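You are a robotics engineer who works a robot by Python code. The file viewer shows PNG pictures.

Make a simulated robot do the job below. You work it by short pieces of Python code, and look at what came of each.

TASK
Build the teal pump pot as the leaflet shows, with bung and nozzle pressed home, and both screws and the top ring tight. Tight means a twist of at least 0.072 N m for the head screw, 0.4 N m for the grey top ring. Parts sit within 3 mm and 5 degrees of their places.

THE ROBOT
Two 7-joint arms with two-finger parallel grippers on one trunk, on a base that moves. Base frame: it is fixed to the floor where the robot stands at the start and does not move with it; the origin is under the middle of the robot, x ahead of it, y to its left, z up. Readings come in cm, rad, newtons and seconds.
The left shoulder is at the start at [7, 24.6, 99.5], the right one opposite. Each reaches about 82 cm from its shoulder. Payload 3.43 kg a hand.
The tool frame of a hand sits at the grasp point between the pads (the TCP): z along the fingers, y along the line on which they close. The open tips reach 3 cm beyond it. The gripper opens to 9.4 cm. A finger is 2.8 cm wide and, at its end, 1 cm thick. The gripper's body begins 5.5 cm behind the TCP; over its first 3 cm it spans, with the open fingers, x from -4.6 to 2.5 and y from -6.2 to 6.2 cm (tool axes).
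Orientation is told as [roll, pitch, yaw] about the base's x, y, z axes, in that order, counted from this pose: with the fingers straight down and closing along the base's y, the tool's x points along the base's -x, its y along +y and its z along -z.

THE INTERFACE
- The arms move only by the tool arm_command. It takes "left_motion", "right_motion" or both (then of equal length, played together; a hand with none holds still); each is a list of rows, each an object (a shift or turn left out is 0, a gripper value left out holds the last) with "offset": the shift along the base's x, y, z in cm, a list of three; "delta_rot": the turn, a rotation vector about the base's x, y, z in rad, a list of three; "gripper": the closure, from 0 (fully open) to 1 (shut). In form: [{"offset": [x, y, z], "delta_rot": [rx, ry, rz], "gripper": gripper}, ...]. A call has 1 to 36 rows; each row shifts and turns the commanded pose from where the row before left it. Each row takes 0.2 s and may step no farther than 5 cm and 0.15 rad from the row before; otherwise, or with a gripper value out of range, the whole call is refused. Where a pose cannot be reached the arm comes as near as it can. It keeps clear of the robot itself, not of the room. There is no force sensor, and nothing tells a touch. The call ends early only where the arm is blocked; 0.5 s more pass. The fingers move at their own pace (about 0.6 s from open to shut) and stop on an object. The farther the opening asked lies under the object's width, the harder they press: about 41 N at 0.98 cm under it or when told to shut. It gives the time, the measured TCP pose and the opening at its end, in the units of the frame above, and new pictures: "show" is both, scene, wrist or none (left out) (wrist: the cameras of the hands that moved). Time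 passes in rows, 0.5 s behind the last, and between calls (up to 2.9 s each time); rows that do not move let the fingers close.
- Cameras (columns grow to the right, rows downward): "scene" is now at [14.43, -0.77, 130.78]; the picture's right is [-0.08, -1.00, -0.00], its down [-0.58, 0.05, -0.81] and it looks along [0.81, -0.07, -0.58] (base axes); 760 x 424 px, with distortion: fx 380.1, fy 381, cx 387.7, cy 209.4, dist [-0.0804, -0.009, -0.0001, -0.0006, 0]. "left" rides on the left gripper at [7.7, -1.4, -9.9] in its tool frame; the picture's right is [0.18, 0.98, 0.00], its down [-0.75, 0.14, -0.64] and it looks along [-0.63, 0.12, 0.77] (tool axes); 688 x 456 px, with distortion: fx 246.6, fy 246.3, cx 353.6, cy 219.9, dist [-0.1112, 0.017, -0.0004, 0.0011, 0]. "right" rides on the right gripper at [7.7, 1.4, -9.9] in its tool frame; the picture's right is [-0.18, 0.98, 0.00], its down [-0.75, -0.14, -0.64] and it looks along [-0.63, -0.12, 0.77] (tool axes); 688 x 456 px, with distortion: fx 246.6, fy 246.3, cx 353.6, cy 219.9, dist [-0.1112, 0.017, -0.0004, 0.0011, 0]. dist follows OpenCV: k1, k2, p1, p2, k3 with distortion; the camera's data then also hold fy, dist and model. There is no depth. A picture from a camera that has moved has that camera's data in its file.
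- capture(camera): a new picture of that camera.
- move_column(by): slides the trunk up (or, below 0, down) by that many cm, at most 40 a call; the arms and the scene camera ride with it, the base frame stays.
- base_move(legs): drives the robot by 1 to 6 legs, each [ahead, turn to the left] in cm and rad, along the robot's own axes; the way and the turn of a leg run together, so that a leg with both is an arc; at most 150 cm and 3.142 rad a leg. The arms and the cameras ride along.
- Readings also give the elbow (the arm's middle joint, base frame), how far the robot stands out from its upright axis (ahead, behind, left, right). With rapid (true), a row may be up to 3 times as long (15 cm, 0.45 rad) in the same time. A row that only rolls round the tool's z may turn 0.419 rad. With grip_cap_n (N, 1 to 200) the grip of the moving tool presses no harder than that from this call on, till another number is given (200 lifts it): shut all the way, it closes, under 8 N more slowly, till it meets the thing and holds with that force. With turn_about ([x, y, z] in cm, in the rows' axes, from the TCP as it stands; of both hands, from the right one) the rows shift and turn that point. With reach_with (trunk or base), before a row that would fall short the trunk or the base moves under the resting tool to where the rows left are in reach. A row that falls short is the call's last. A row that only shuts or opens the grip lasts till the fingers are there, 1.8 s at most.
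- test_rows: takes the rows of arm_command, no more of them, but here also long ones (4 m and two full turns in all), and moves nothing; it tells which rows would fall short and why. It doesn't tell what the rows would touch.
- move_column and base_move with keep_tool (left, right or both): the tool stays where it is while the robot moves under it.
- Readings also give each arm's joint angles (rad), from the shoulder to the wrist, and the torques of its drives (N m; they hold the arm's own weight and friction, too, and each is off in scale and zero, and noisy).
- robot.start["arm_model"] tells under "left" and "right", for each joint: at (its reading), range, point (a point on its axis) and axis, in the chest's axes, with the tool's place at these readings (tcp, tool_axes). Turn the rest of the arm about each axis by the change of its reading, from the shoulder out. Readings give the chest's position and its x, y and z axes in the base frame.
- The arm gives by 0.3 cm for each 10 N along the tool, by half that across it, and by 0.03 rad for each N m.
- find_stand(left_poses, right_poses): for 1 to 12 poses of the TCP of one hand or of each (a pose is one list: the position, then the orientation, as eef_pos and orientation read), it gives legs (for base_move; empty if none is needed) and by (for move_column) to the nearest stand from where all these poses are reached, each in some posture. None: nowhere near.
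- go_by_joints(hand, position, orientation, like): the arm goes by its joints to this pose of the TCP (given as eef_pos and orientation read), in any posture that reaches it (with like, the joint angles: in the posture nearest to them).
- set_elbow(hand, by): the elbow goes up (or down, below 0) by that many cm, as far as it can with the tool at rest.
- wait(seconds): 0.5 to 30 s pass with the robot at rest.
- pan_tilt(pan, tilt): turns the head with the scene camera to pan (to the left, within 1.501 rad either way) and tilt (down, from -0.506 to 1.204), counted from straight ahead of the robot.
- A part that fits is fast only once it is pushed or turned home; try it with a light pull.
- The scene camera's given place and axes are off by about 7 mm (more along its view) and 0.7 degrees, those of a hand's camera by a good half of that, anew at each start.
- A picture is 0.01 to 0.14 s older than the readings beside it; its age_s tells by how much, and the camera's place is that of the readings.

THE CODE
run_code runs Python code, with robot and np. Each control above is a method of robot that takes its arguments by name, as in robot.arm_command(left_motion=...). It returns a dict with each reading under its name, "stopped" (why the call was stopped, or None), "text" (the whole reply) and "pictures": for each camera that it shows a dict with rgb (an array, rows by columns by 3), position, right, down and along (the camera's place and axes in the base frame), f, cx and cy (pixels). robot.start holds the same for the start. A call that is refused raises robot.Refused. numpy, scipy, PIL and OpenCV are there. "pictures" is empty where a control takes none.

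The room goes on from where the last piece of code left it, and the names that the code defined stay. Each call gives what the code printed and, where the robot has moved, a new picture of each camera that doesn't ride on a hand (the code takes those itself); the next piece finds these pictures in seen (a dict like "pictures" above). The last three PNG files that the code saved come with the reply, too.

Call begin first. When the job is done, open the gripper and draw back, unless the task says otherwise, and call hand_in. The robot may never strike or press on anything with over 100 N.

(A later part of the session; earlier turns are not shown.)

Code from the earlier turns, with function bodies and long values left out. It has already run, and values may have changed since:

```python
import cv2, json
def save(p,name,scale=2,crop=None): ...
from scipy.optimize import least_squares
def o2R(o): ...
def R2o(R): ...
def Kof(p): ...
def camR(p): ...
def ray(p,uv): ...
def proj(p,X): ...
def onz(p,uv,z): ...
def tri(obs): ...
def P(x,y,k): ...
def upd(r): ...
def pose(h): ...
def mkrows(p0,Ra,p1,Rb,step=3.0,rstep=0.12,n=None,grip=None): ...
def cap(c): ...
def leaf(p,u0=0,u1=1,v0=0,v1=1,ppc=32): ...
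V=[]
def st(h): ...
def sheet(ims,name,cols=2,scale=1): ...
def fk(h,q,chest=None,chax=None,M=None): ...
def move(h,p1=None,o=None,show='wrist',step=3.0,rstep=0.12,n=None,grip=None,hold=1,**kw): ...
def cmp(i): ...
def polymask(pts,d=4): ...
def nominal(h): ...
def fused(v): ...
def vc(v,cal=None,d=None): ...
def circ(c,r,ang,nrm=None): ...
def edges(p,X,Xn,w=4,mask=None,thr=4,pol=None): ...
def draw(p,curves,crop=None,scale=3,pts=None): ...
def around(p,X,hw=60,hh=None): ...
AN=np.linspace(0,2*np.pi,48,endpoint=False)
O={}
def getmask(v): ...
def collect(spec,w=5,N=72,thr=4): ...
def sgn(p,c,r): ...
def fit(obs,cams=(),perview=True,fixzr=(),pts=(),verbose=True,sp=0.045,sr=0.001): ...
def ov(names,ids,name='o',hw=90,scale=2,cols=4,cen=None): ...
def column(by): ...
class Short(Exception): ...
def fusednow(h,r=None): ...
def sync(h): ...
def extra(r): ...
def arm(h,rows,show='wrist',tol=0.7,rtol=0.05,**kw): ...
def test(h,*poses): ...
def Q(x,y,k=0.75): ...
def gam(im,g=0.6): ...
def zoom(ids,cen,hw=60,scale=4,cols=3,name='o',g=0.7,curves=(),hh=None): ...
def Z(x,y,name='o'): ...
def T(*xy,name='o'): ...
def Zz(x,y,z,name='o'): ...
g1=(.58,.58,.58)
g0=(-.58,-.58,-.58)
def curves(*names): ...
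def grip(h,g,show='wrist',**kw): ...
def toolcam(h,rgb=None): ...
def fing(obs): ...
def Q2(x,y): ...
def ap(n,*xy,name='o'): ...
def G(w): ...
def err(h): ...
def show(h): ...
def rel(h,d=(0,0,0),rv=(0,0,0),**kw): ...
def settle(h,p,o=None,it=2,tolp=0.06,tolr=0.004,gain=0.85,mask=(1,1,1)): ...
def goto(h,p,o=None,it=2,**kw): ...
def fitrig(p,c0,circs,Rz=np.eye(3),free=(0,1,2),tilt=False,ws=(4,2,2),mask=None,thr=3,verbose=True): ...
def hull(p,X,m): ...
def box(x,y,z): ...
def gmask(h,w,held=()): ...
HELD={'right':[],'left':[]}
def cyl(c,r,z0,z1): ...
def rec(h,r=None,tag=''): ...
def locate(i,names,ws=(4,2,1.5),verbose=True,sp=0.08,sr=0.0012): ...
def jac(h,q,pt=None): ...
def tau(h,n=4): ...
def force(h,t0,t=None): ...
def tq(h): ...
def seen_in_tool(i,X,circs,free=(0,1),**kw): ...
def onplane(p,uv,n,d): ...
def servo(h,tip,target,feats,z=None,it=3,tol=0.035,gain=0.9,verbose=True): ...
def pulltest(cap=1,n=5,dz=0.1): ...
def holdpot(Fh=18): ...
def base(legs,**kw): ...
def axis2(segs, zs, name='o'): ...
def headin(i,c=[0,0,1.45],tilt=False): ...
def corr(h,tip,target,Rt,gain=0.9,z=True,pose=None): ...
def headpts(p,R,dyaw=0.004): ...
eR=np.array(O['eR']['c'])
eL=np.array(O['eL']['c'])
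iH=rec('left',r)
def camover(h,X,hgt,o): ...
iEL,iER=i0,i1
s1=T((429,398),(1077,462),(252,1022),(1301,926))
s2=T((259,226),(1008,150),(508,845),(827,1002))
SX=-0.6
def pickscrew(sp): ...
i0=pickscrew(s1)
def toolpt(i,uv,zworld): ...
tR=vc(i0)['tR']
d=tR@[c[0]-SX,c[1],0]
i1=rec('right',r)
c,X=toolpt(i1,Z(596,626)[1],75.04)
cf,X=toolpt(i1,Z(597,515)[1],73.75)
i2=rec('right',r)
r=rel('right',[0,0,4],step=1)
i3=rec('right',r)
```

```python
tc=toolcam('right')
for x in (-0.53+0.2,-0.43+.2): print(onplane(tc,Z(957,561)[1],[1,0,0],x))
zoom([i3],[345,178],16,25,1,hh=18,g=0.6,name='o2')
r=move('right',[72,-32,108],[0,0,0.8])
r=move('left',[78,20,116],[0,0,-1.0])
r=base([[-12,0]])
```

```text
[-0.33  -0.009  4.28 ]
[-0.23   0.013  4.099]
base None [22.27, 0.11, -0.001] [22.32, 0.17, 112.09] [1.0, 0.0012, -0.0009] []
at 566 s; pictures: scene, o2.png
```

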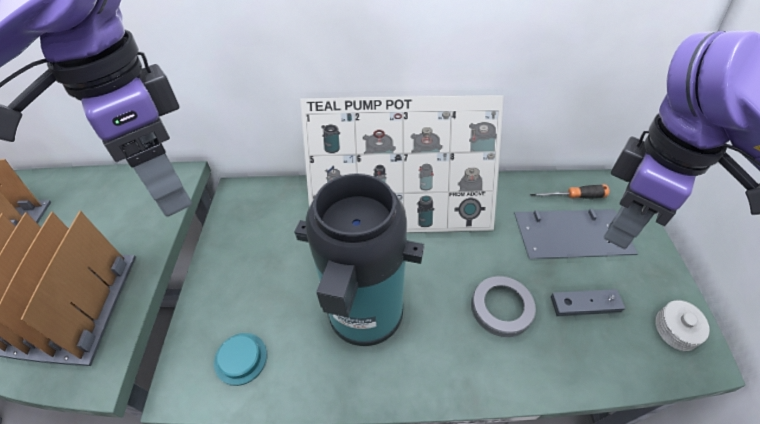

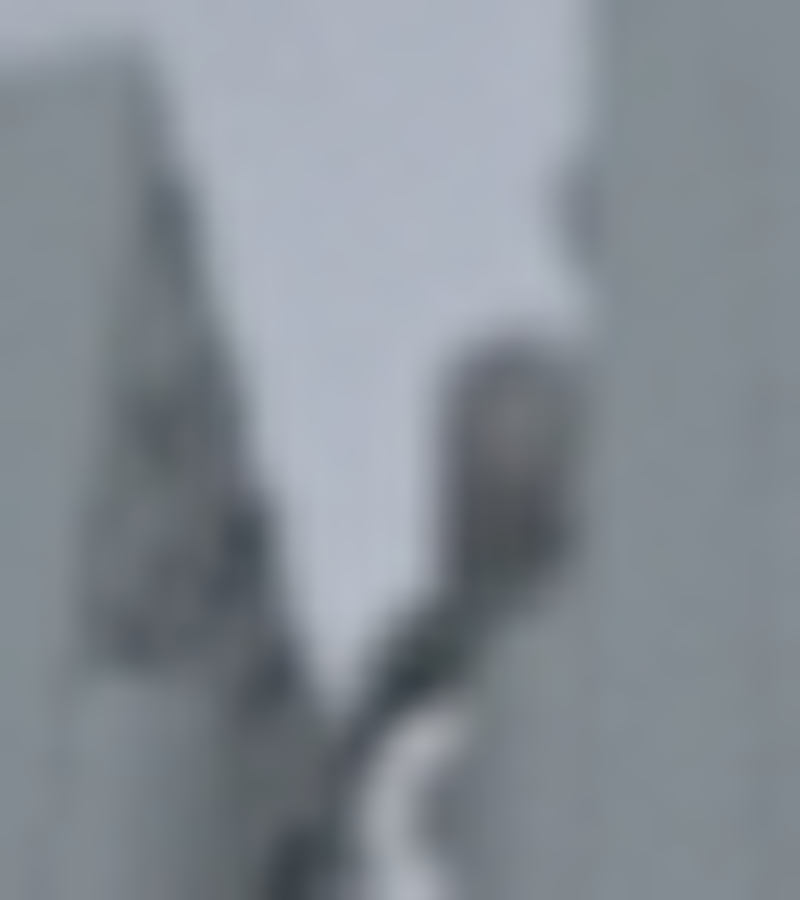

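```python
stp=np.array([-0.53,-0.02,4.3]);HELD['right']=[]
YR=1.245;Rs=o2R([0,0,YR]);e2=eR+[0,0.05]
O['h2']={'c':[70.12,0.02],'k':{'ni':[104.2,5.093,g1],'well':[99.83,4.976,g0,'far']}}
O['hR2']={'c':list(e2),'k':{'t':[96.2,0.3,g1]}};O['hL2']={'c':list(eL+[0.06,0.04]),'k':{'t':[96.2,0.3,g1]}}
r=move('right',[66,-18,110],Rs)
ids=[]
for dz,off in ((10,(2,5)),(10,(0,0)),(6,(0,0)),(3.5,(0,0))):
    r=move('right',np.array([*(e2+off),96.2+dz+(1.5 if off[0] else 0)])-Rs@stp,Rs,step=1.5);ids.append(rec('right',r))
fit(collect({'h2':[iEL,iER,iH,ids[0],ids[1]]},3,thr=2),[],verbose=False,perview=False)
fit(collect({'h2':[iEL,iER,iH,ids[0],ids[1]],'hR2':[iER]+ids,'hL2':[iEL],'gr':[iER,iH]},2,thr=2),[],fixzr=[('gr','o','z'),('hL2','t','z')])
zoom(ids,[*e2,96.2],60,4,2,hh=55,g=0.6,curves=curves('hR2','h2'))
```

```text
('c', 'h2') [70.138, 0.059] +- [0.02  0.023]
('k', 'h2', 'ni') [104.114, 5.124] +- [0.035 0.01 ]
('k', 'h2', 'well') [99.83, 4.992] +- [0.059 0.024]
('c', 'hR2') [67.289, -8.165] +- [0.023 0.027]
('k', 'hR2', 't') [96.172, 0.33] +- [0.088 0.006]
('c', 'hL2') [72.969, 8.215] +- [0.027 0.037]
('k', 'hL2', 't') [96.2, 0.378] +- [0.001 0.01 ]
('c', 'gr') [67.712, -27.176] +- [0.036 0.045]
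('k', 'gr', 'o') [74.196, 6.03] +- [0.001 0.017]
('k', 'gr', 'i') [74.133, 3.903] +- [0.062 0.016]
med res 0.06634077426303592 d rms [0.047 0.027 0.044 0.    0.001 0.001]
at 576 s; pictures: scene, o.png
```

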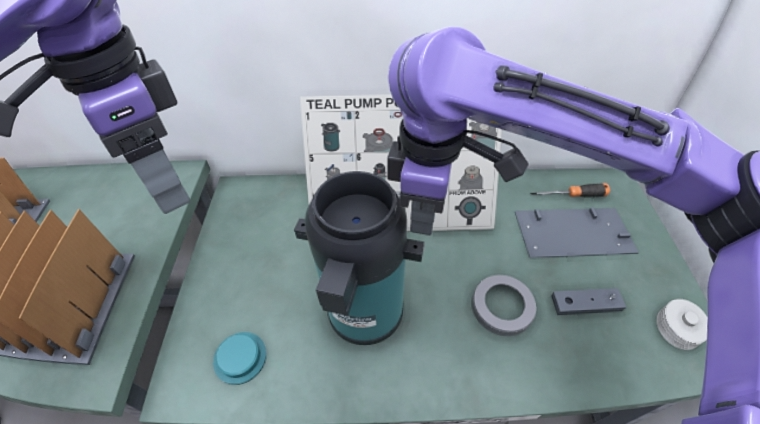

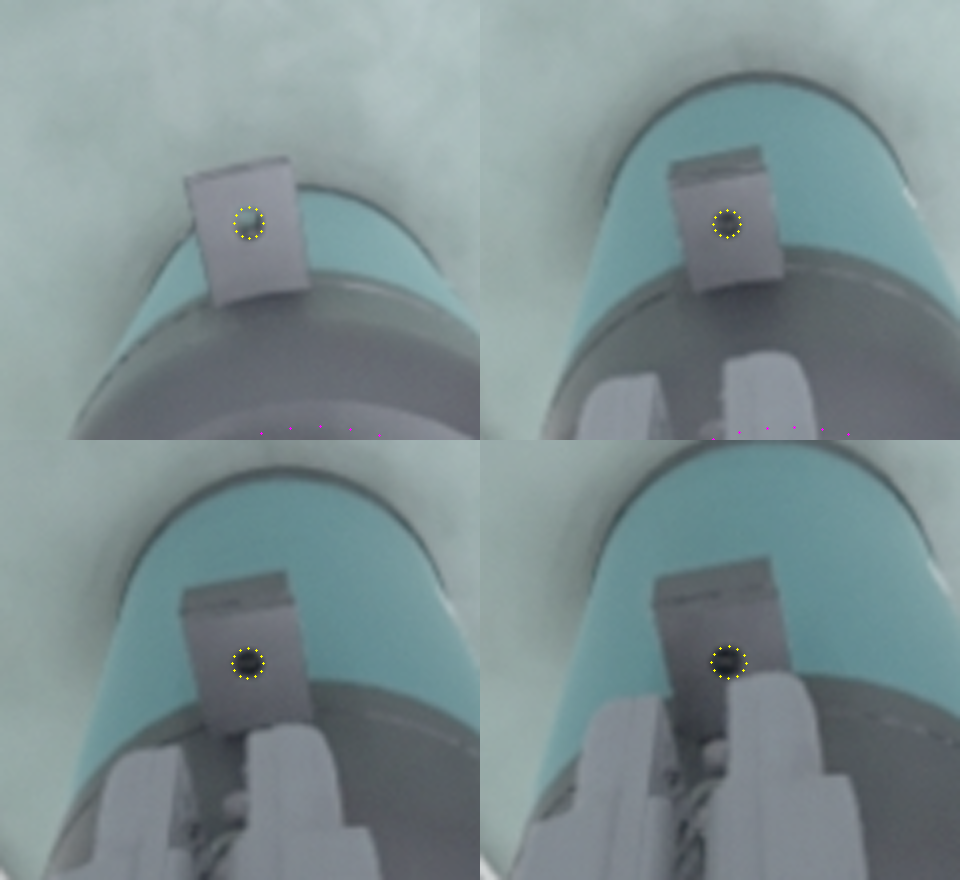

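```python
O['gr']['c']=[67.869,-27.246];O['gr']['k']['o'][:2]=[74.196,6.018];O['gr']['k']['i'][:2]=[74.174,3.921]
zoom(ids[1:],[*e2,96.2],35,9,3,hh=35,g=0.6)
```

```text
at 576 s; pictures: o.png
```

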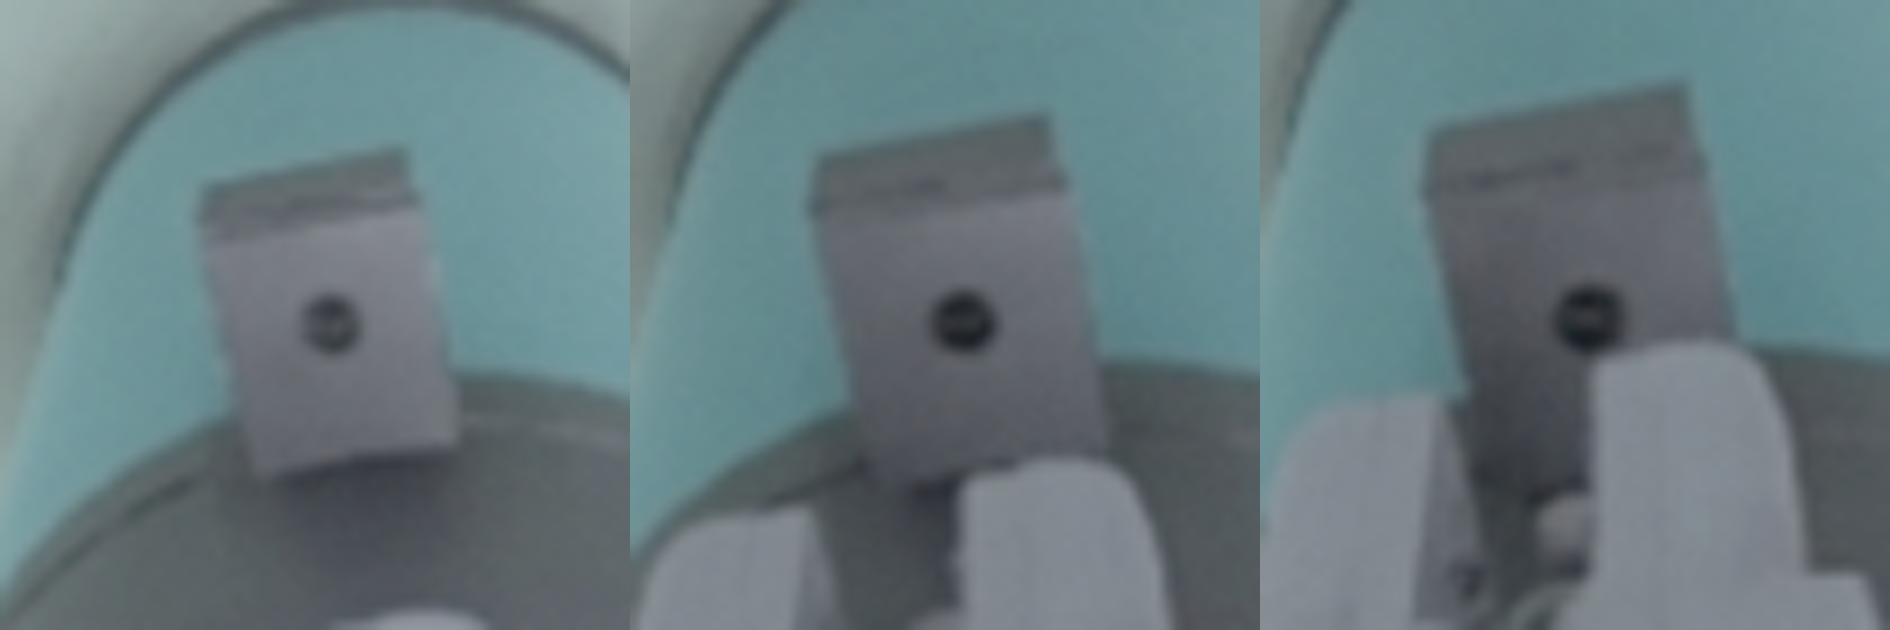

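```python
for a,b in (((204,187),(408,148)),((817,157),(1052,113)),((1428,130),(1690,80))): print(Zz(*a,93.85),Zz(*b,93.85))
print('hole',[Zz(*a,96.17) for a in((331,324),(965,321),(1589,318))])
def templ_track(iref,X,inew,hw=7,sw=5):
    """match the patch round world point X (on a level plane) from view iref in view inew; returns the pixel"""
    a=vc(iref);b=vc(inew);u=proj(b,X);k=8
    g=np.arange(-hw*k,hw*k+1)/k;gx,gy=np.meshgrid(g+u[0],g+u[1])
    W=onz(b,np.c_[gx.ravel(),gy.ravel()],X[2]);m=proj(a,W).reshape(*gx.shape,2).astype(np.float32)
    tpl=cv2.remap(a['rgb'].astype(np.float32),m[...,0],m[...,1],cv2.INTER_CUBIC)
    g2=np.arange(-(hw+sw)*k,(hw+sw)*k+1)/k;gx,gy=np.meshgrid(g2+u[0],g2+u[1])
    im=cv2.remap(b['rgb'].astype(np.float32),gx.astype(np.float32),gy.astype(np.float32),cv2.INTER_CUBIC)
    f=lambda x:(x[...,1]+x[...,2]-2*x[...,0])/(x.sum(2)+1)
    res=cv2.matchTemplate(f(im),f(tpl),cv2.TM_CCOEFF_NORMED);_,mx,_,loc=cv2.minMaxLoc(res)
    return u+np.array(loc)/k-sw,mx
iref=ids[3];KC=[Zz(1428,130,93.85),Zz(1690,80,93.85)];holeR=Zz(1589,318,96.17)
def locate_pts(i,iref,KC,verbose=True):
    V[i]['d']=np.zeros(6);ob=[templ_track(iref,X,i) for X in KC]
    def res(d): 
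        p=vc(i,None,d);return np.r_[np.concatenate([(proj(p,X)-u)/0.35 for X,(u,m) in zip(KC,ob)]),d/np.array([.1,.1,.05,.001,.001,.001])]
    V[i]['d']=least_squares(res,np.zeros(6),x_scale=[1]*3+[.02]*3).x;p=vc(i)
    if verbose: print('  match',[round(m,2) for u,m in ob],'d',V[i]['d'][:3])
    return p['tp'],p['tR']
aim=holeR[:2]+[0,-0.04]
p=vc(iref);x=p['tp']+p['tR']@stp;print('tip',x,'aim',aim)
d=aim-x[:2];r=rel('right',[d[0],d[1],-2.0],step=0.7);i1=rec('right',r);tp,tR=locate_pts(i1,iref,KC);x=tp+tR@stp;print('tip',x)
d=aim-x[:2];r=rel('right',[d[0]*.8,d[1]*.8,96.5-x[2]],step=0.4);i2=rec('right',r);tp,tR=locate_pts(i2,iref,KC);x=tp+tR@stp;print('tip',x)
zoom([i1,i2],[345,160],40,8,2,hh=50,g=0.5,curves=[np.array(KC),circ(holeR,.33,AN[::4])])
```

```text
[68.166 -9.594 93.85 ] [65.916 -8.835 93.85 ]
[68.182 -9.59  93.85 ] [65.914 -8.824 93.85 ]
[68.231 -9.624 93.85 ] [65.921 -8.859 93.85 ]
hole [array([67.289, -8.165, 96.17 ]), array([67.262, -8.169, 96.17 ]), array([67.32 , -8.211, 96.17 ])]
tip [67.34  -8.342 99.787] aim [67.32  -8.251]
  match [0.99, 0.99] d [ 0.031  0.    -0.003]
tip [67.48  -8.19  97.698]
  match [0.99, 0.99] d [0.026 0.019 0.006]
tip [67.273 -8.164 96.565]
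at 578 s; pictures: scene, o.png
```

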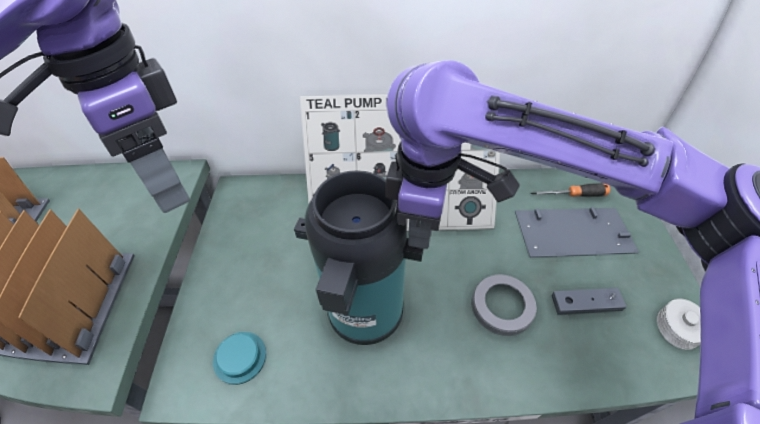

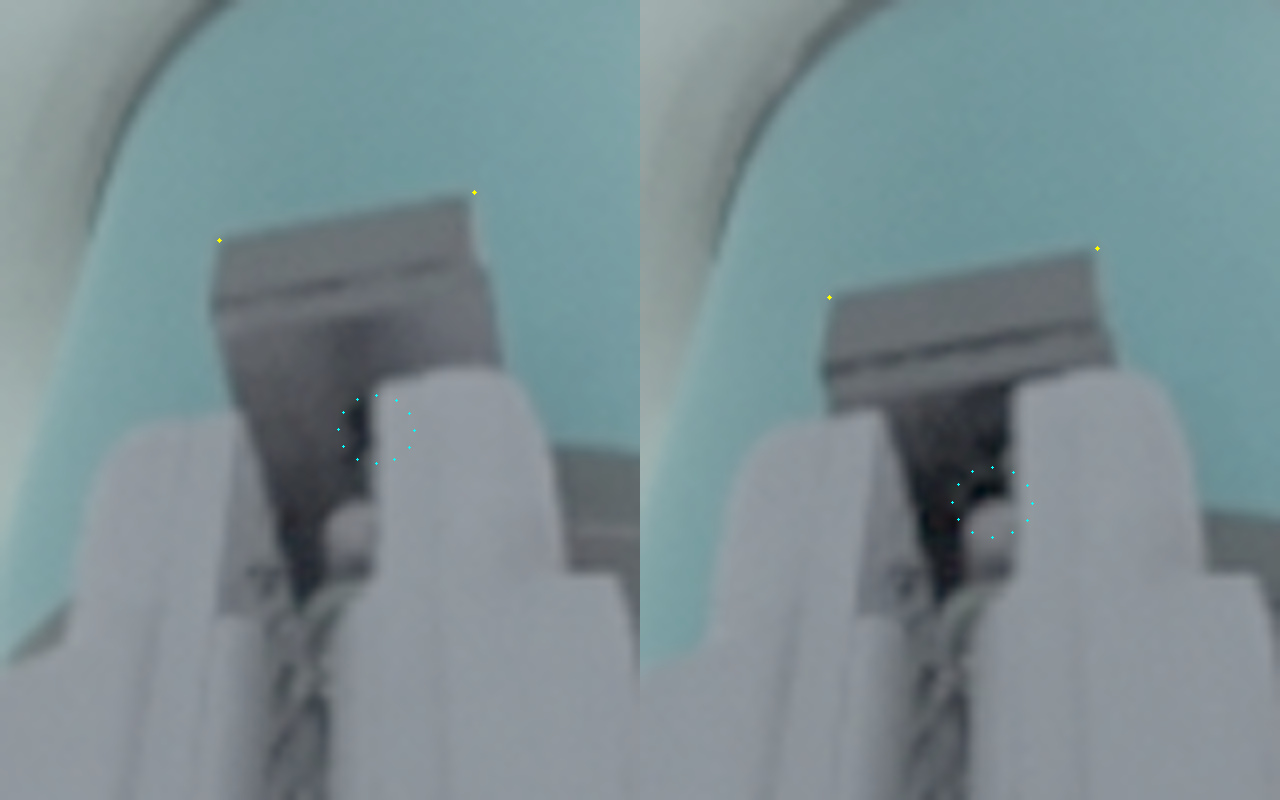

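```python
d=aim-x[:2];r=rel('right',[d[0],d[1],-0.1]);i2=rec('right',r);tp,tR=locate_pts(i2,iref,KC);x=tp+tR@stp;print('tip',x);t0=tq('right')
ids2=[i2]
for k in range(7):
    d=(aim-x[:2])*0.6 if k==0 else [0,0]
    r=rel('right',[d[0],d[1],-0.2]);i2=rec('right',r);tp,tR=locate_pts(i2,iref,KC,False);x=tp+tR@stp;F=force('right',t0);print('tip',x,'err',err('right')[0],'F',F[:3])
    if F[2]>4.5: break
ids2.append(i2)
zoom(ids2,[345,160],40,8,2,hh=50,g=0.5,curves=[np.array(KC),circ(holeR,.33,AN[::4])])
```

```text
match [0.99, 0.99] d [-0.017  0.039  0.003]
tip [67.313 -8.253 96.482]
tip [67.396 -8.317 96.259] err [ 0.118 -0.132  0.042] F [ 1.932  2.395 -0.838]
tip [67.379 -8.346 96.004] err [ 0.093 -0.128 -0.009] F [ 1.895 -0.372 -0.746]
tip [67.397 -8.346 95.795] err [ 0.126 -0.071 -0.02 ] F [1.995 3.632 0.391]
tip [67.387 -8.336 95.701] err [ 0.072 -0.09   0.077] F [-0.353  1.926  0.305]
tip [67.413 -8.318 95.448] err [ 0.113 -0.124  0.023] F [1.995 2.62  0.782]
tip [67.445 -8.296 95.227] err [ 0.057 -0.118  0.001] F [1.314 1.082 0.159]
tip [67.404 -8.323 95.154] err [ 0.029 -0.116  0.148] F [ 3.406  3.333 -0.394]
at 582 s; pictures: scene, o.png
```

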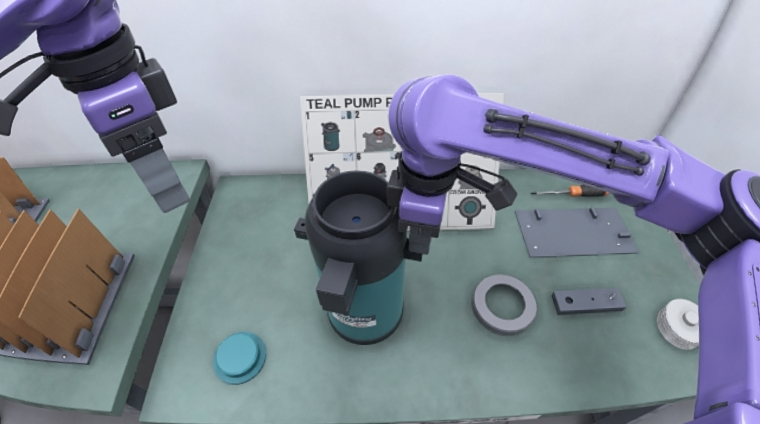

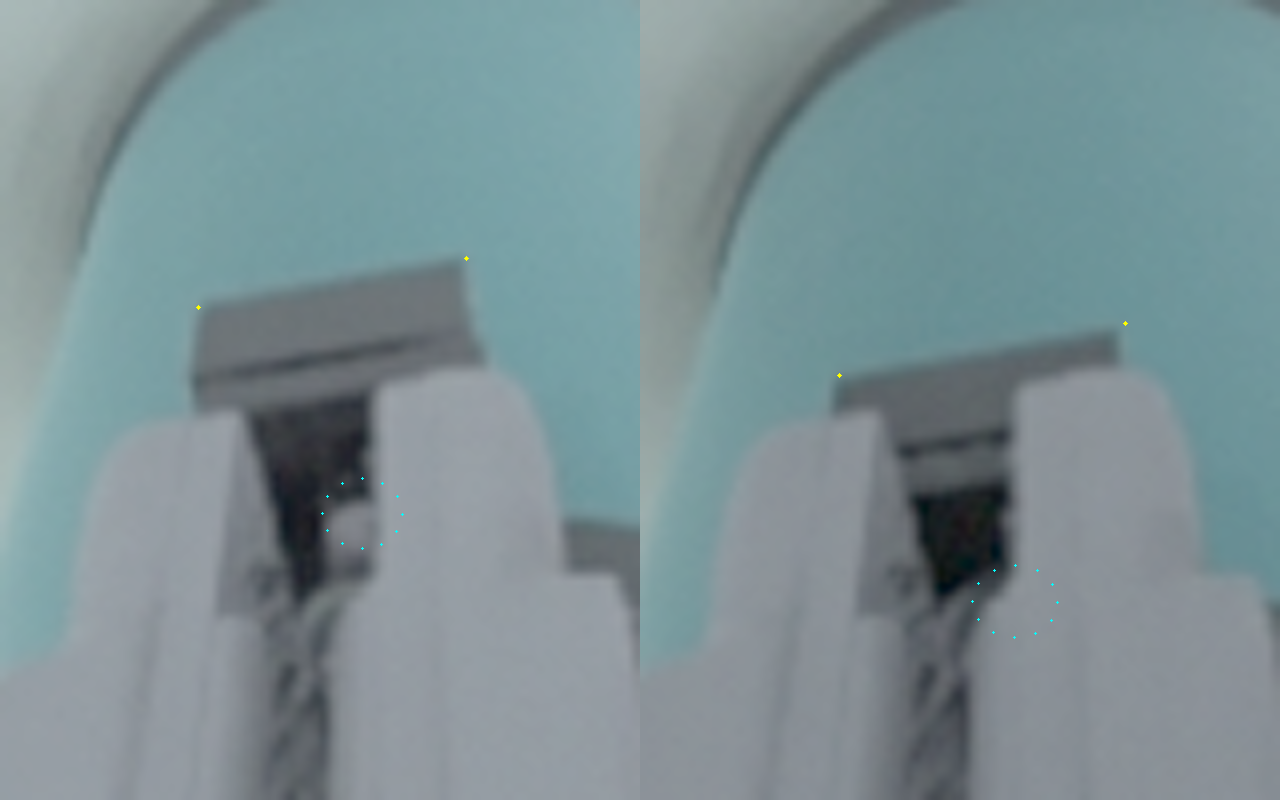

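```python
r=grip('right',G(2.4),grip_cap_n=200);i0=rec('right',r)
r=rel('right',[0,0,2.5],step=0.8);i1=rec('right',r)
r=rel('right',[0,0,6],step=2);i2=rec('right',r)
r=move('right',[66,-16,102],[0,-0.6,1.3],grip=0,step=2);i3=rec('right',r)
zoom([i0,i1,i2,i3],[*holeR[:2],96.5],35,9,2,hh=35,g=0.6,curves=[np.array([[*holeR[:2],z] for z in (96.17,96.55,97.15,97.55)])])
```

```text
grip 0.7446808510638299 -> 2.45
at 587 s; pictures: scene, o.png
```

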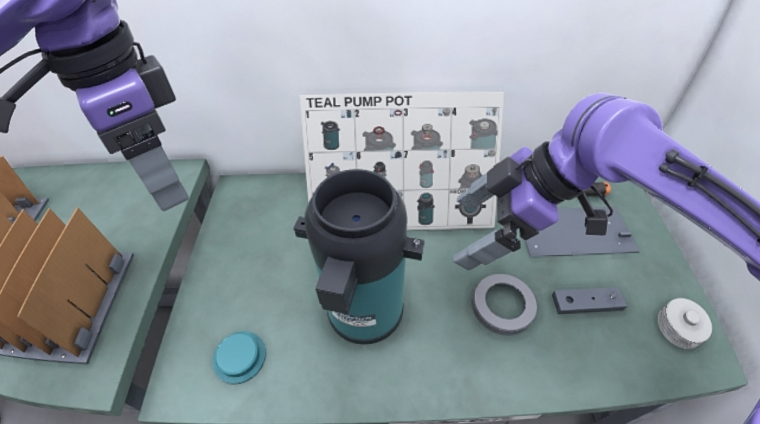

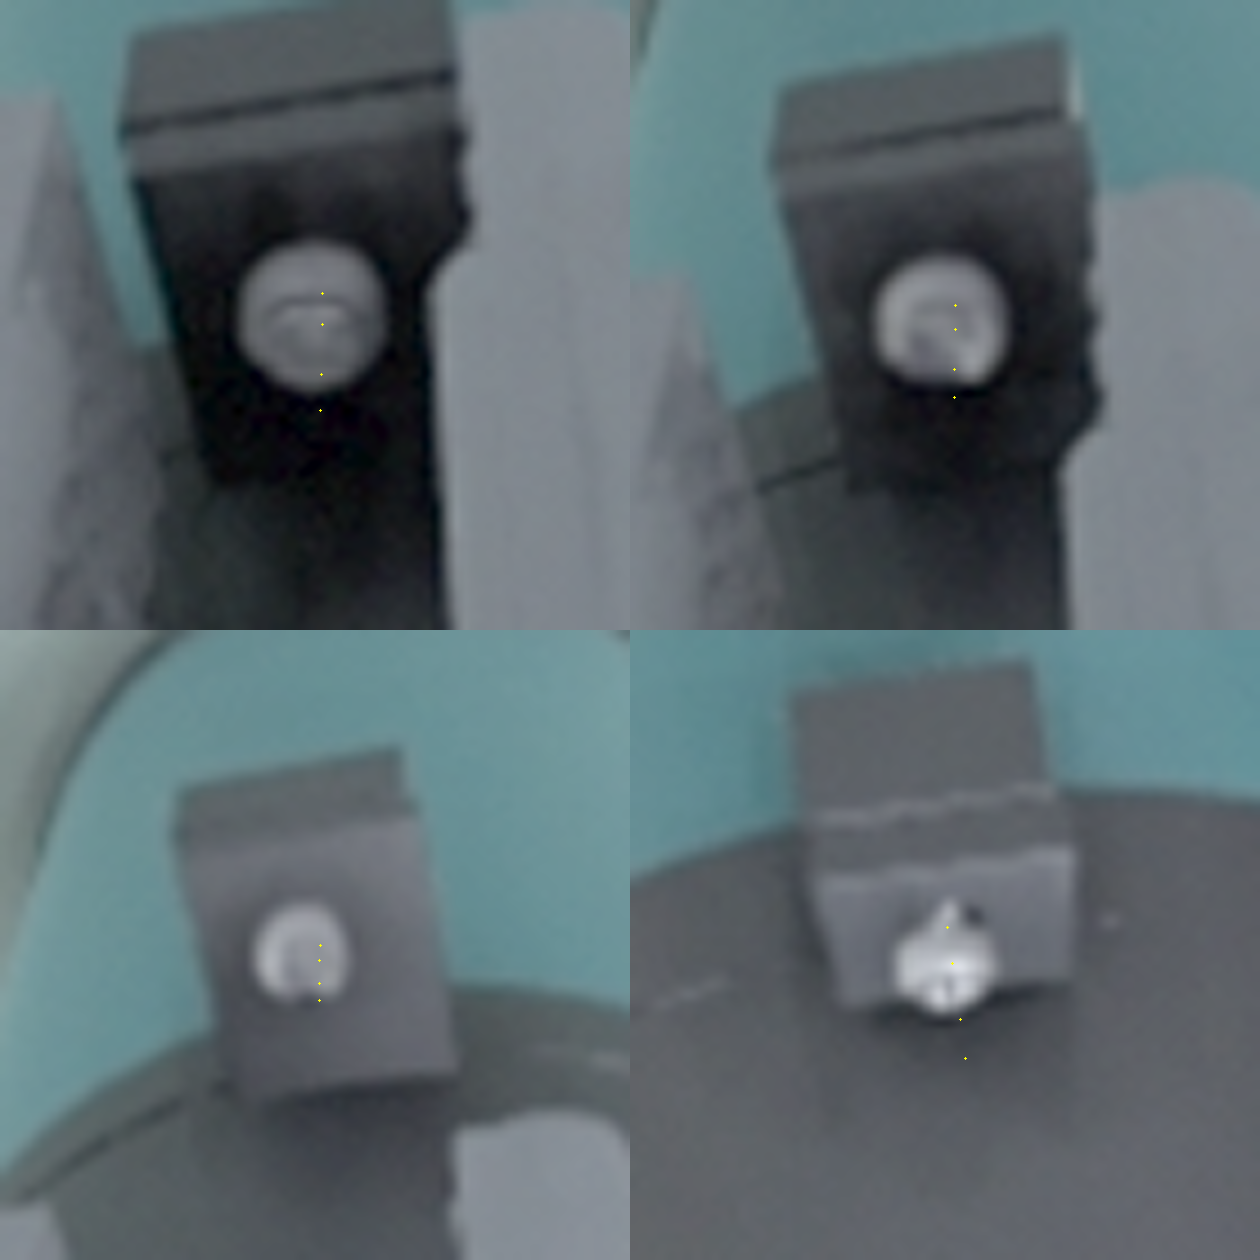

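```python
sR=T((312,332),(940,330),(303,960),(944,990))
r=move('right',[66,-30,100],[0,0,1.4],grip=G(2.6))
r=move('right',[66,-48,86],[0,0,1.5])
i0=pickscrew(s2)
zoom([i0],[335,160],50,10,1,hh=45,curves=[circ(s2,.28,AN[::6])])
```

```text
[67.345 -8.401 96.893] [0.9 0.4 0.5 0.3]
at 593 s; pictures: scene, o.png
```

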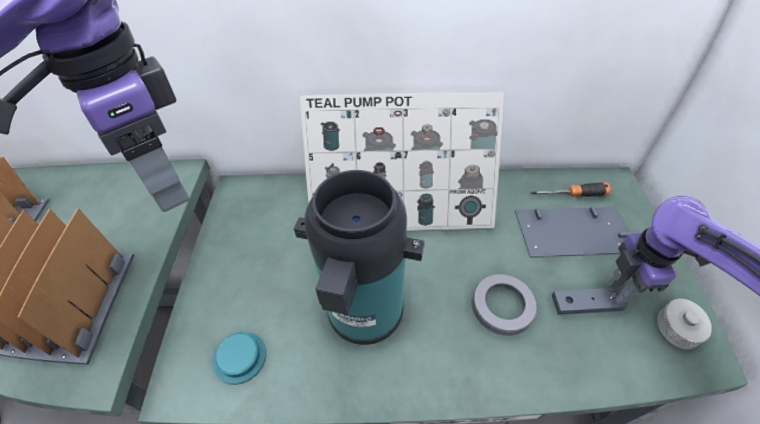

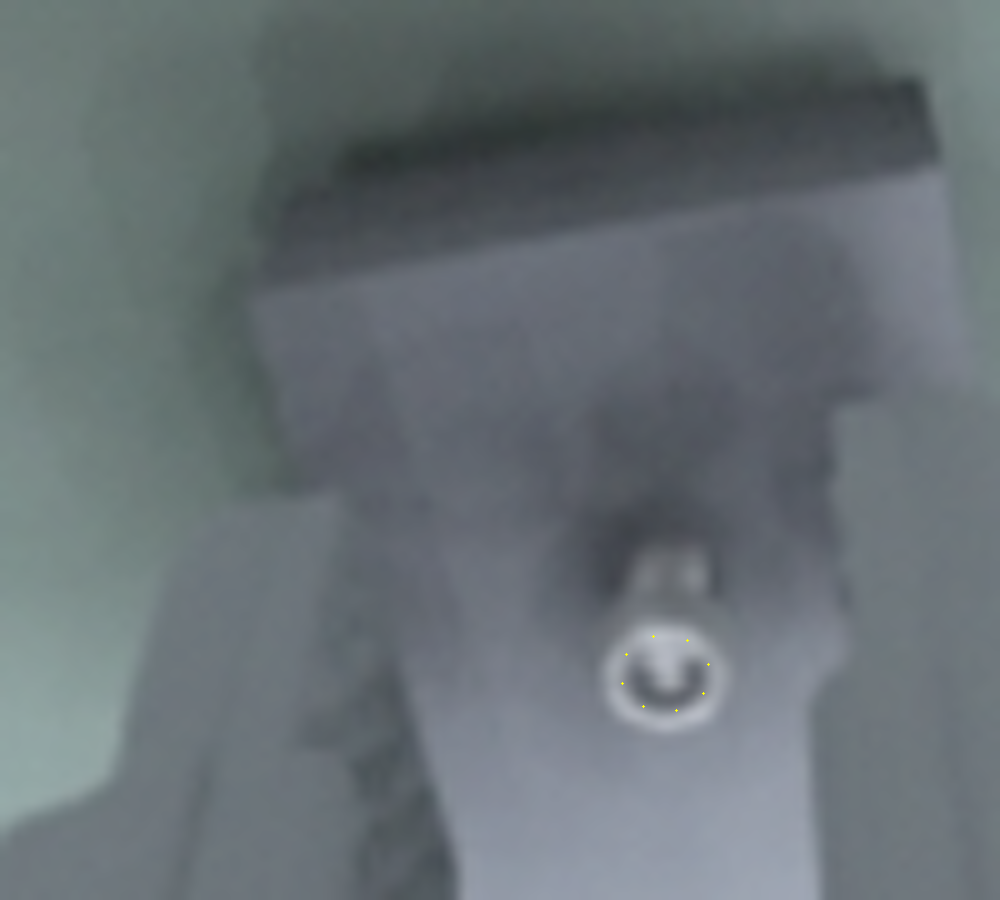

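```python
c,X=toolpt(i0,Z(666,680)[1],75.04);print(c,X)
tR=vc(i0)['tR'];d=tR@[c[0]-SX,c[1],0]
r=rel('right',[d[0],d[1],77.45-vc(i0)['tp'][2]],step=0.5);i1=rec('right',r);show('right')
r=grip('right',1,grip_cap_n=15);r=rel('right',hold=8);i2=rec('right',r);show('right')
r=rel('right',[0,0,1.5],step=0.3);r=rel('right',[0,0,4],step=1);i3=rec('right',r);show('right')
zoom([i1,i3],[345,178],28,12,2,hh=32,g=0.6)
```

```text
[-0.646  0.071  3.603] [ 66.107 -49.231  75.04 ]
right at [ 66.017 -49.808  77.469] [-0.002 -0.001  1.498] err [ 0.023  0.015 -0.039] [ 0.    -0.002 -0.002] w 2.64 t 594.4
grip 1 -> 0.79
right at [ 66.065 -49.82   77.514] [-0.002 -0.002  1.499] err [0.071 0.003 0.006] [ 0.002 -0.002 -0.001] w 0.78 t 597.9
right at [ 66.008 -49.809  82.893] [-0.001 -0.002  1.499] err [ 0.015  0.014 -0.115] [ 0.002 -0.001 -0.001] w 0.78 t 600.5
at 601 s; pictures: scene, o.png
```

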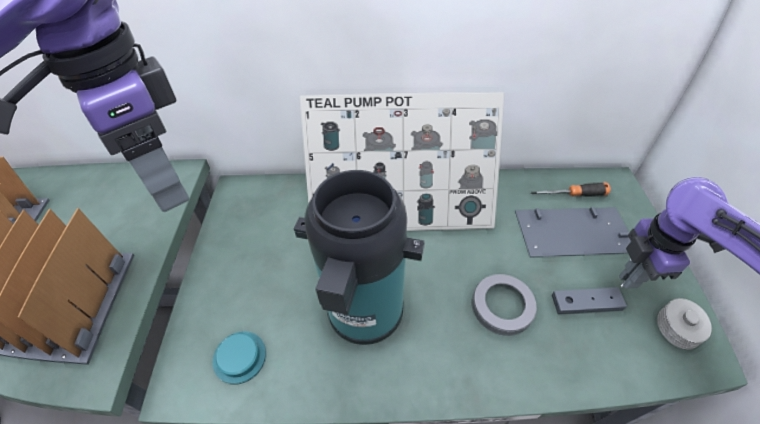

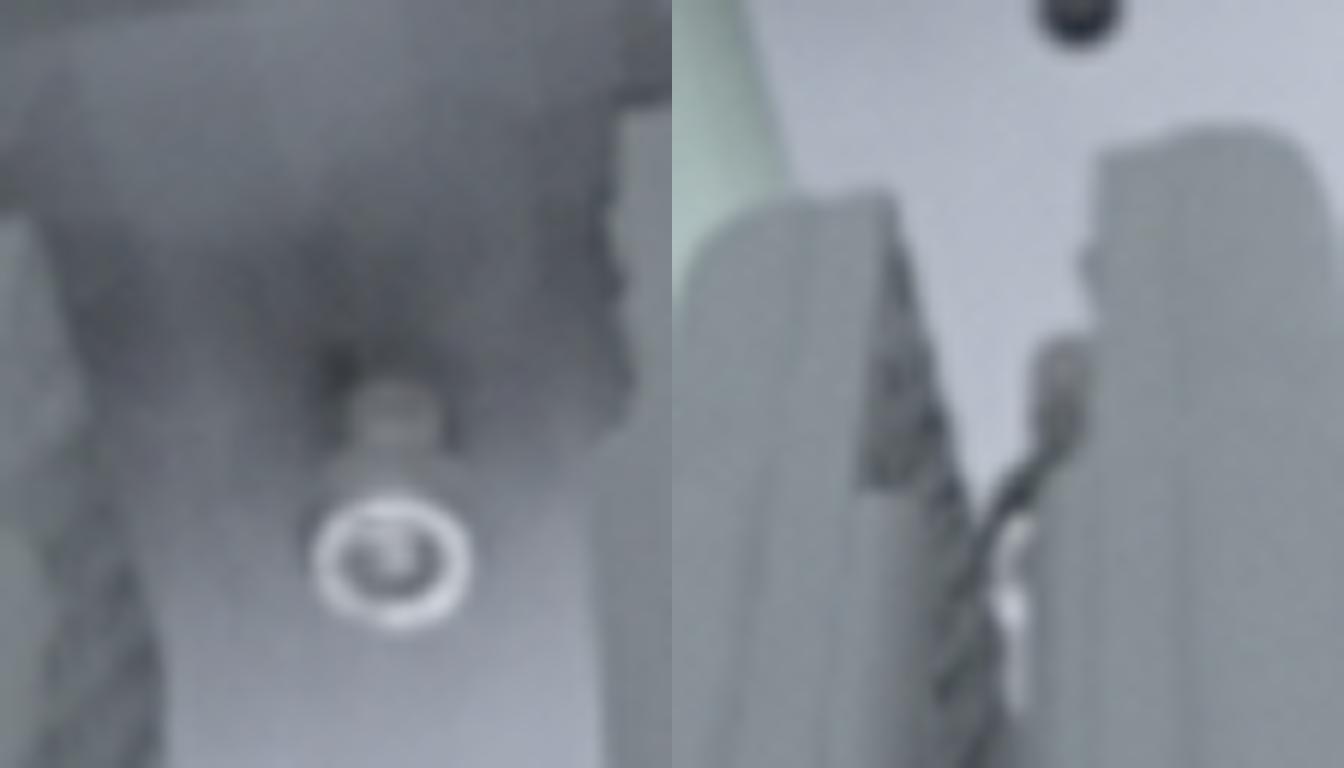

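```python
c,X=toolpt(i1,Z(393,564)[1],75.04);print('head',c);cf,X=toolpt(i1,Z(395,425)[1],73.75);print('foot',cf)
print(onplane(tc,Z(1070,336)[1],[0,0,1],c[2]+1.96))
r=move('left',[62,36,112],[0,0,-0.6])
r=move('right',[66,-36,104],[0,0,0.8])
Rs=o2R([0,0,-1.896]);e2=np.array(O['hL2']['c'])
path=[([68,-20,113],[0,0,0]),([71,-5,113],[0,0,-1.0]),([73,9,113],Rs),([73,9,100],Rs)]
test('right',*path)
```

```text
head [-0.595 -0.024  2.43 ]
foot [-0.581 -0.026  3.72 ]
[-0.432  0.011  4.39 ]
10 right hand would fall short: row 8, 9, 10 (row 8: the arm would meet the robot's body; short by 2.8 cm and 0.175 rad; another posture of the arm reaches the last pose; with reach_with the robot looks for a place from which the rows are in reach)
at 605 s; pictures: scene
```

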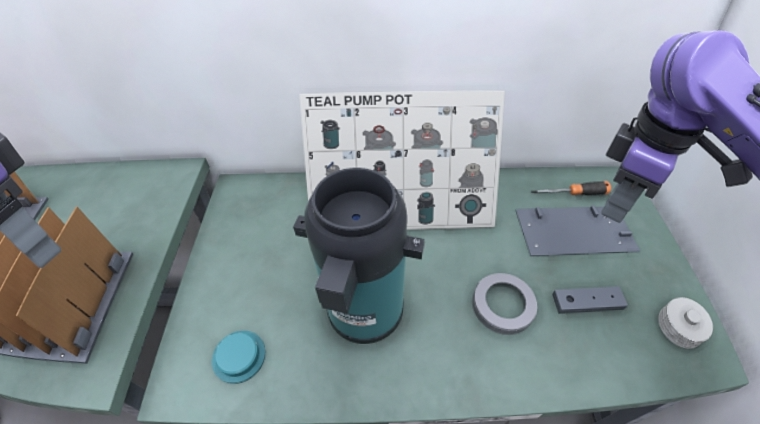

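```python
path=[([68,-24,112],[0,0,1.8]),([70,-10,113],[0,0,3.0]),([73,9,113],[0,0,3.9]),([73,9,113],Rs),([73,9,100],Rs)]
test('right',*path)
```

```text
13 every row is in reach
at 605 s; pictures: scene
```

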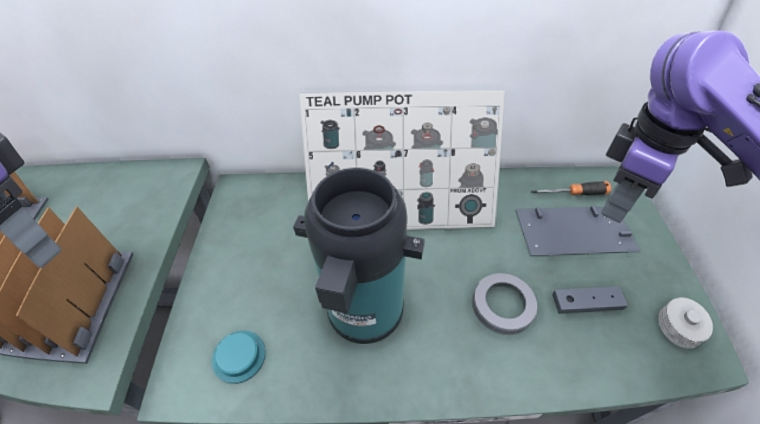

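```python
stp=np.array([-0.59,-0.01,4.39])
for p,o in path[:4]: r=move('right',p,o)
st('right')
ids=[]
for dz in (10,6,3.6):
    r=move('right',np.array([*e2,96.2+dz])-Rs@stp,Rs,step=1.5);ids.append(rec('right',r))
show('right')
zoom(ids,[*e2,96.2],35,8,3,hh=38,g=0.6)
```

```text
right [73.04, 9.1, 113.03] [0.002, 0.001, -1.891] w 0.78 q [1.887, -0.148, 1.796, 0.878, -0.49, -2.447, -2.361] t 614.2 [("right joints allow a turn about the tool's z of", [3.84, -0.873])]
right at [ 73.202   8.907 104.167] [ 0.001  0.001 -1.891] err [ 0.036  0.136 -0.023] [ 0.    -0.001  0.005] w 0.78 t 616.9
at 617 s; pictures: scene, o.png
```

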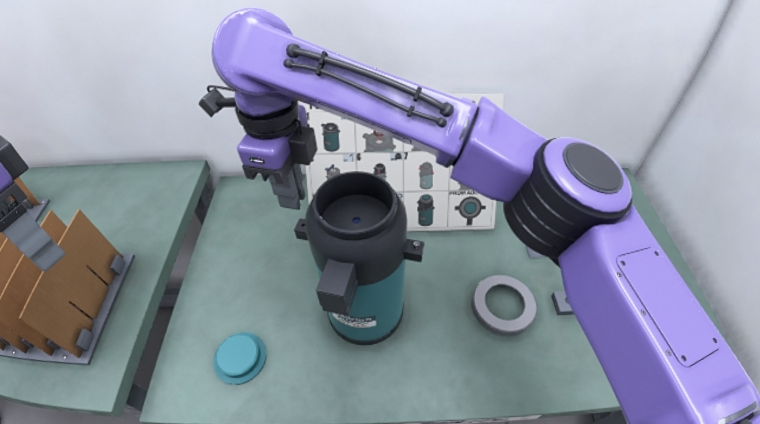

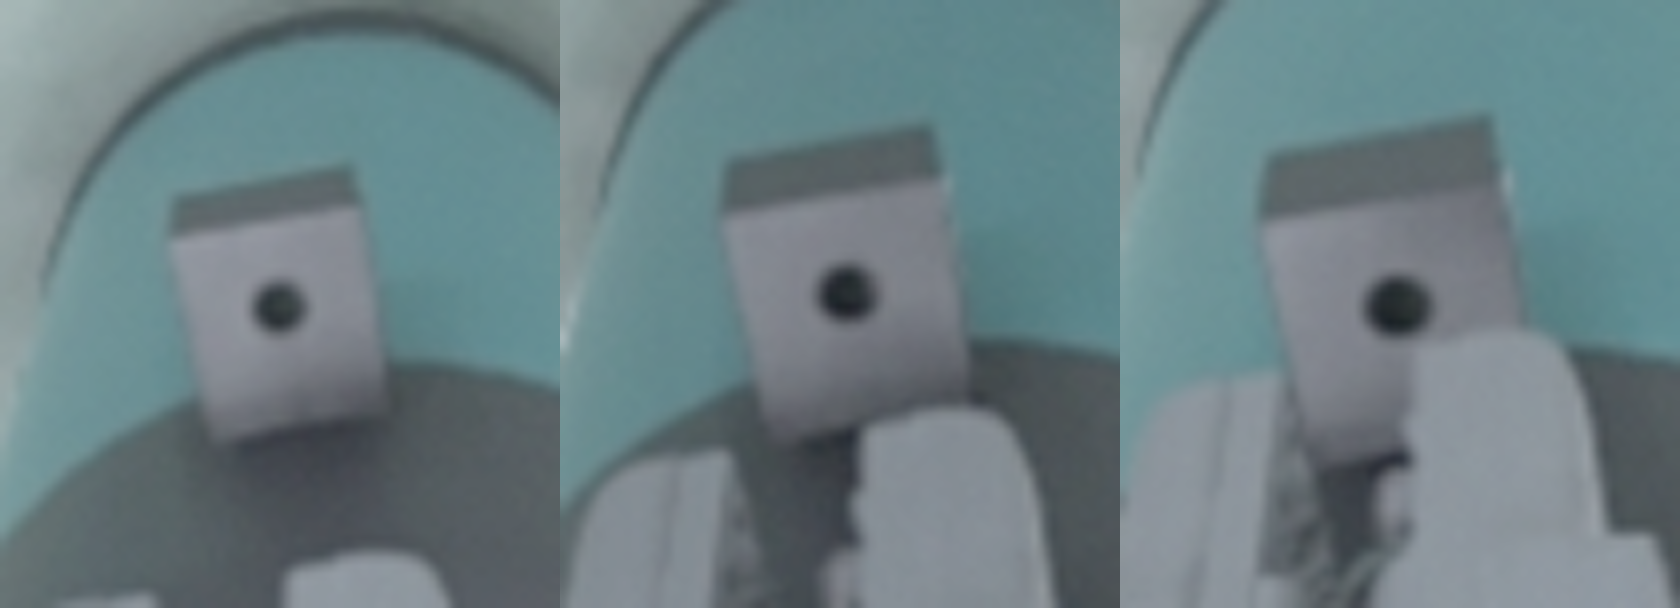

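```python
print('hole',[Zz(*a,96.17) for a in((279,305),(847,293),(1398,306))])
iref=ids[2];KC=[Zz(1268,157,93.85),Zz(1492,115,93.85)];holeL=Zz(1398,306,96.17)
aim=holeL[:2]+[-0.03,-0.02]
p=vc(iref);x=p['tp']+p['tR']@stp;print('tip',x,'aim',aim)
d=aim-x[:2];r=rel('right',[d[0],d[1],-2.0],step=0.7);i1=rec('right',r);tp,tR=locate_pts(i1,iref,KC);x=tp+tR@stp;print('tip',x)
d=aim-x[:2];r=rel('right',[d[0]*.7,d[1]*.7,96.6-x[2]],step=0.4);i2=rec('right',r);tp,tR=locate_pts(i2,iref,KC);x=tp+tR@stp;print('tip',x)
for k in range(2):
    d=aim-x[:2]
    if np.abs(d).max()<0.04:break
    r=rel('right',[d[0]*.6,d[1]*.6,-0.08]);i2=rec('right',r);tp,tR=locate_pts(i2,iref,KC);x=tp+tR@stp;print('tip',x)
ids2=[i2];t0=tq('right')
for k in range(8):
    r=rel('right',[0,0,-0.2]);i2=rec('right',r);tp,tR=locate_pts(i2,iref,KC,False);x=tp+tR@stp;F=force('right',t0);print('tip',x,'err',err('right')[0],'F',F[:3])
    if F[2]>4.5 or x[2]<95.25: break
ids2.append(i2)
zoom(ids2,[345,160],40,8,2,hh=50,g=0.5,curves=[np.array(KC),circ(holeL,.33,AN[::4])])
```

```text
hole [array([72.938,  8.274, 96.17 ]), array([73.03 ,  8.373, 96.17 ]), array([72.901,  8.325, 96.17 ])]
tip [73.003  8.345 99.78 ] aim [72.871  8.305]
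  match [0.99, 0.99] d [-0.054 -0.012  0.003]
tip [72.799  8.316 97.689]
  match [0.99, 0.99] d [-0.09  -0.069  0.009]
tip [72.938  8.374 96.701]
  match [0.99, 0.99] d [-0.088 -0.049  0.007]
tip [72.851  8.322 96.587]
tip [72.859  8.321 96.407] err [ 0.053  0.159 -0.022] F [-1.103 -0.884  1.19 ]
tip [72.868  8.281 96.208] err [ 0.14   0.119 -0.031] F [2.114 3.602 1.282]
tip [72.917  8.285 95.995] err [ 0.213  0.118 -0.039] F [1.672 1.886 1.841]
tip [72.844  8.336 95.831] err [0.087 0.218 0.004] F [-0.057  0.202  0.607]
tip [72.799  8.285 95.474] err [ 0.1    0.16  -0.165] F [1.537 3.137 1.58 ]
tip [72.831  8.236 95.43 ] err [ 0.115  0.111 -0.001] F [-0.854 -1.118  1.102]
tip [73.028  8.271 94.987] err [ 0.168  0.112 -0.007] F [1.896 2.568 1.35 ]
at 624 s; pictures: scene, o.png
```

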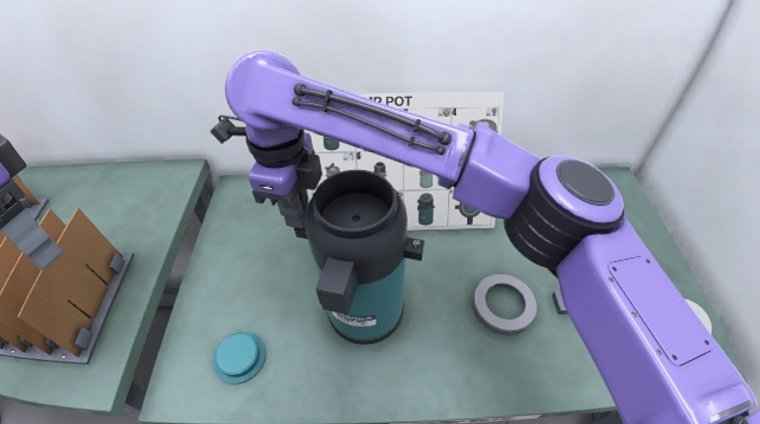

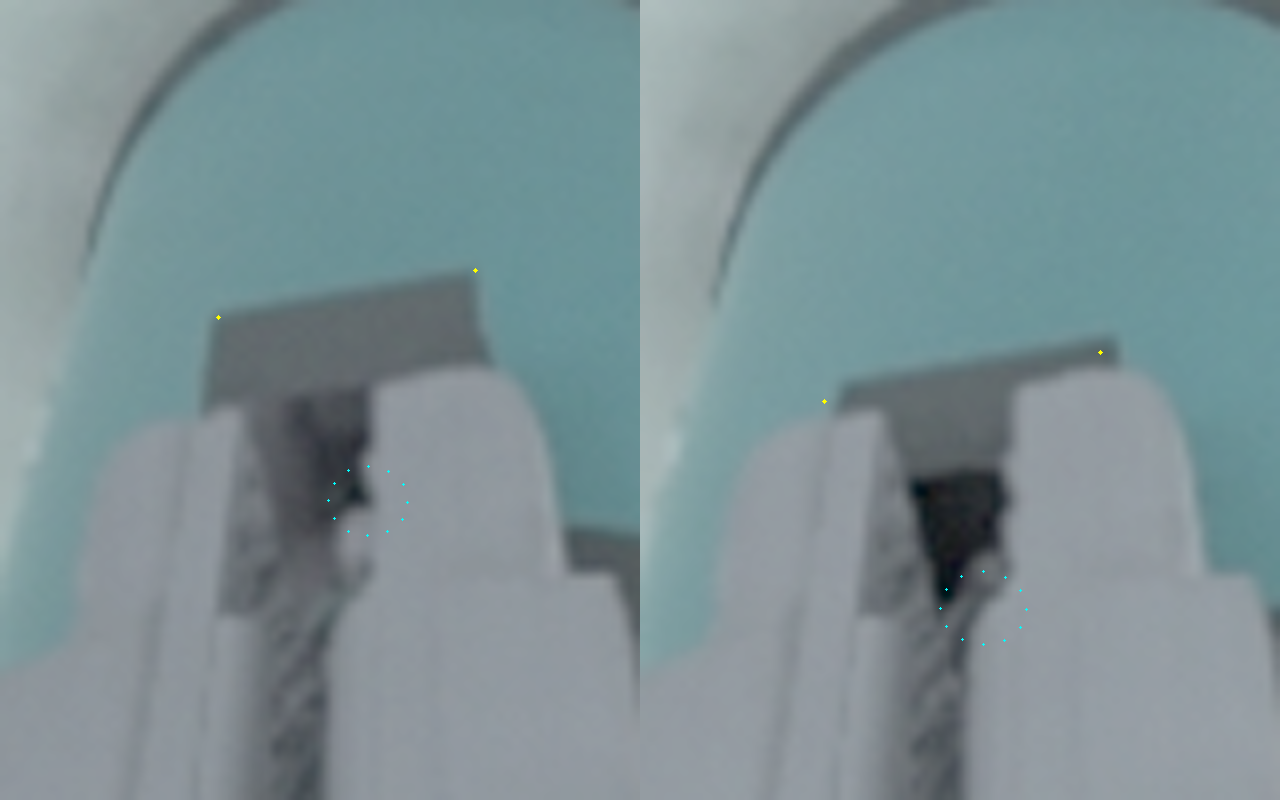

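```python
r=grip('right',G(2.4),grip_cap_n=200);i0=rec('right',r)
r=rel('right',[0,0,2.5],step=0.8);i1=rec('right',r)
r=rel('right',[0,0,6],step=2);i2=rec('right',r)
r=rel('right',[0,0,5],step=2)
for p,o in path[2::-1]: r=move('right',p,o,grip=0)
st('right')
r=move('left',[74,17,103],[0,-0.6,-1.75],step=2.5);i3=rec('left',r)
zoom([i0,i1,i2,i3],[*holeL[:2],96.5],35,9,2,hh=35,g=0.6,curves=[np.array([[*holeL[:2],z] for z in (96.17,96.55,97.15,97.55)])])
```

```text
grip 0.7446808510638299 -> 2.39
right [68.15, -23.84, 112.04] [-0.003, -0.002, 1.807] w 9.42 q [2.452, 0.904, 1.063, 1.805, -0.335, -2.058, -0.321] t 634.8 [("right joints allow a turn about the tool's z of", [4.014, -3.316])]
at 638 s; pictures: scene, o.png
```

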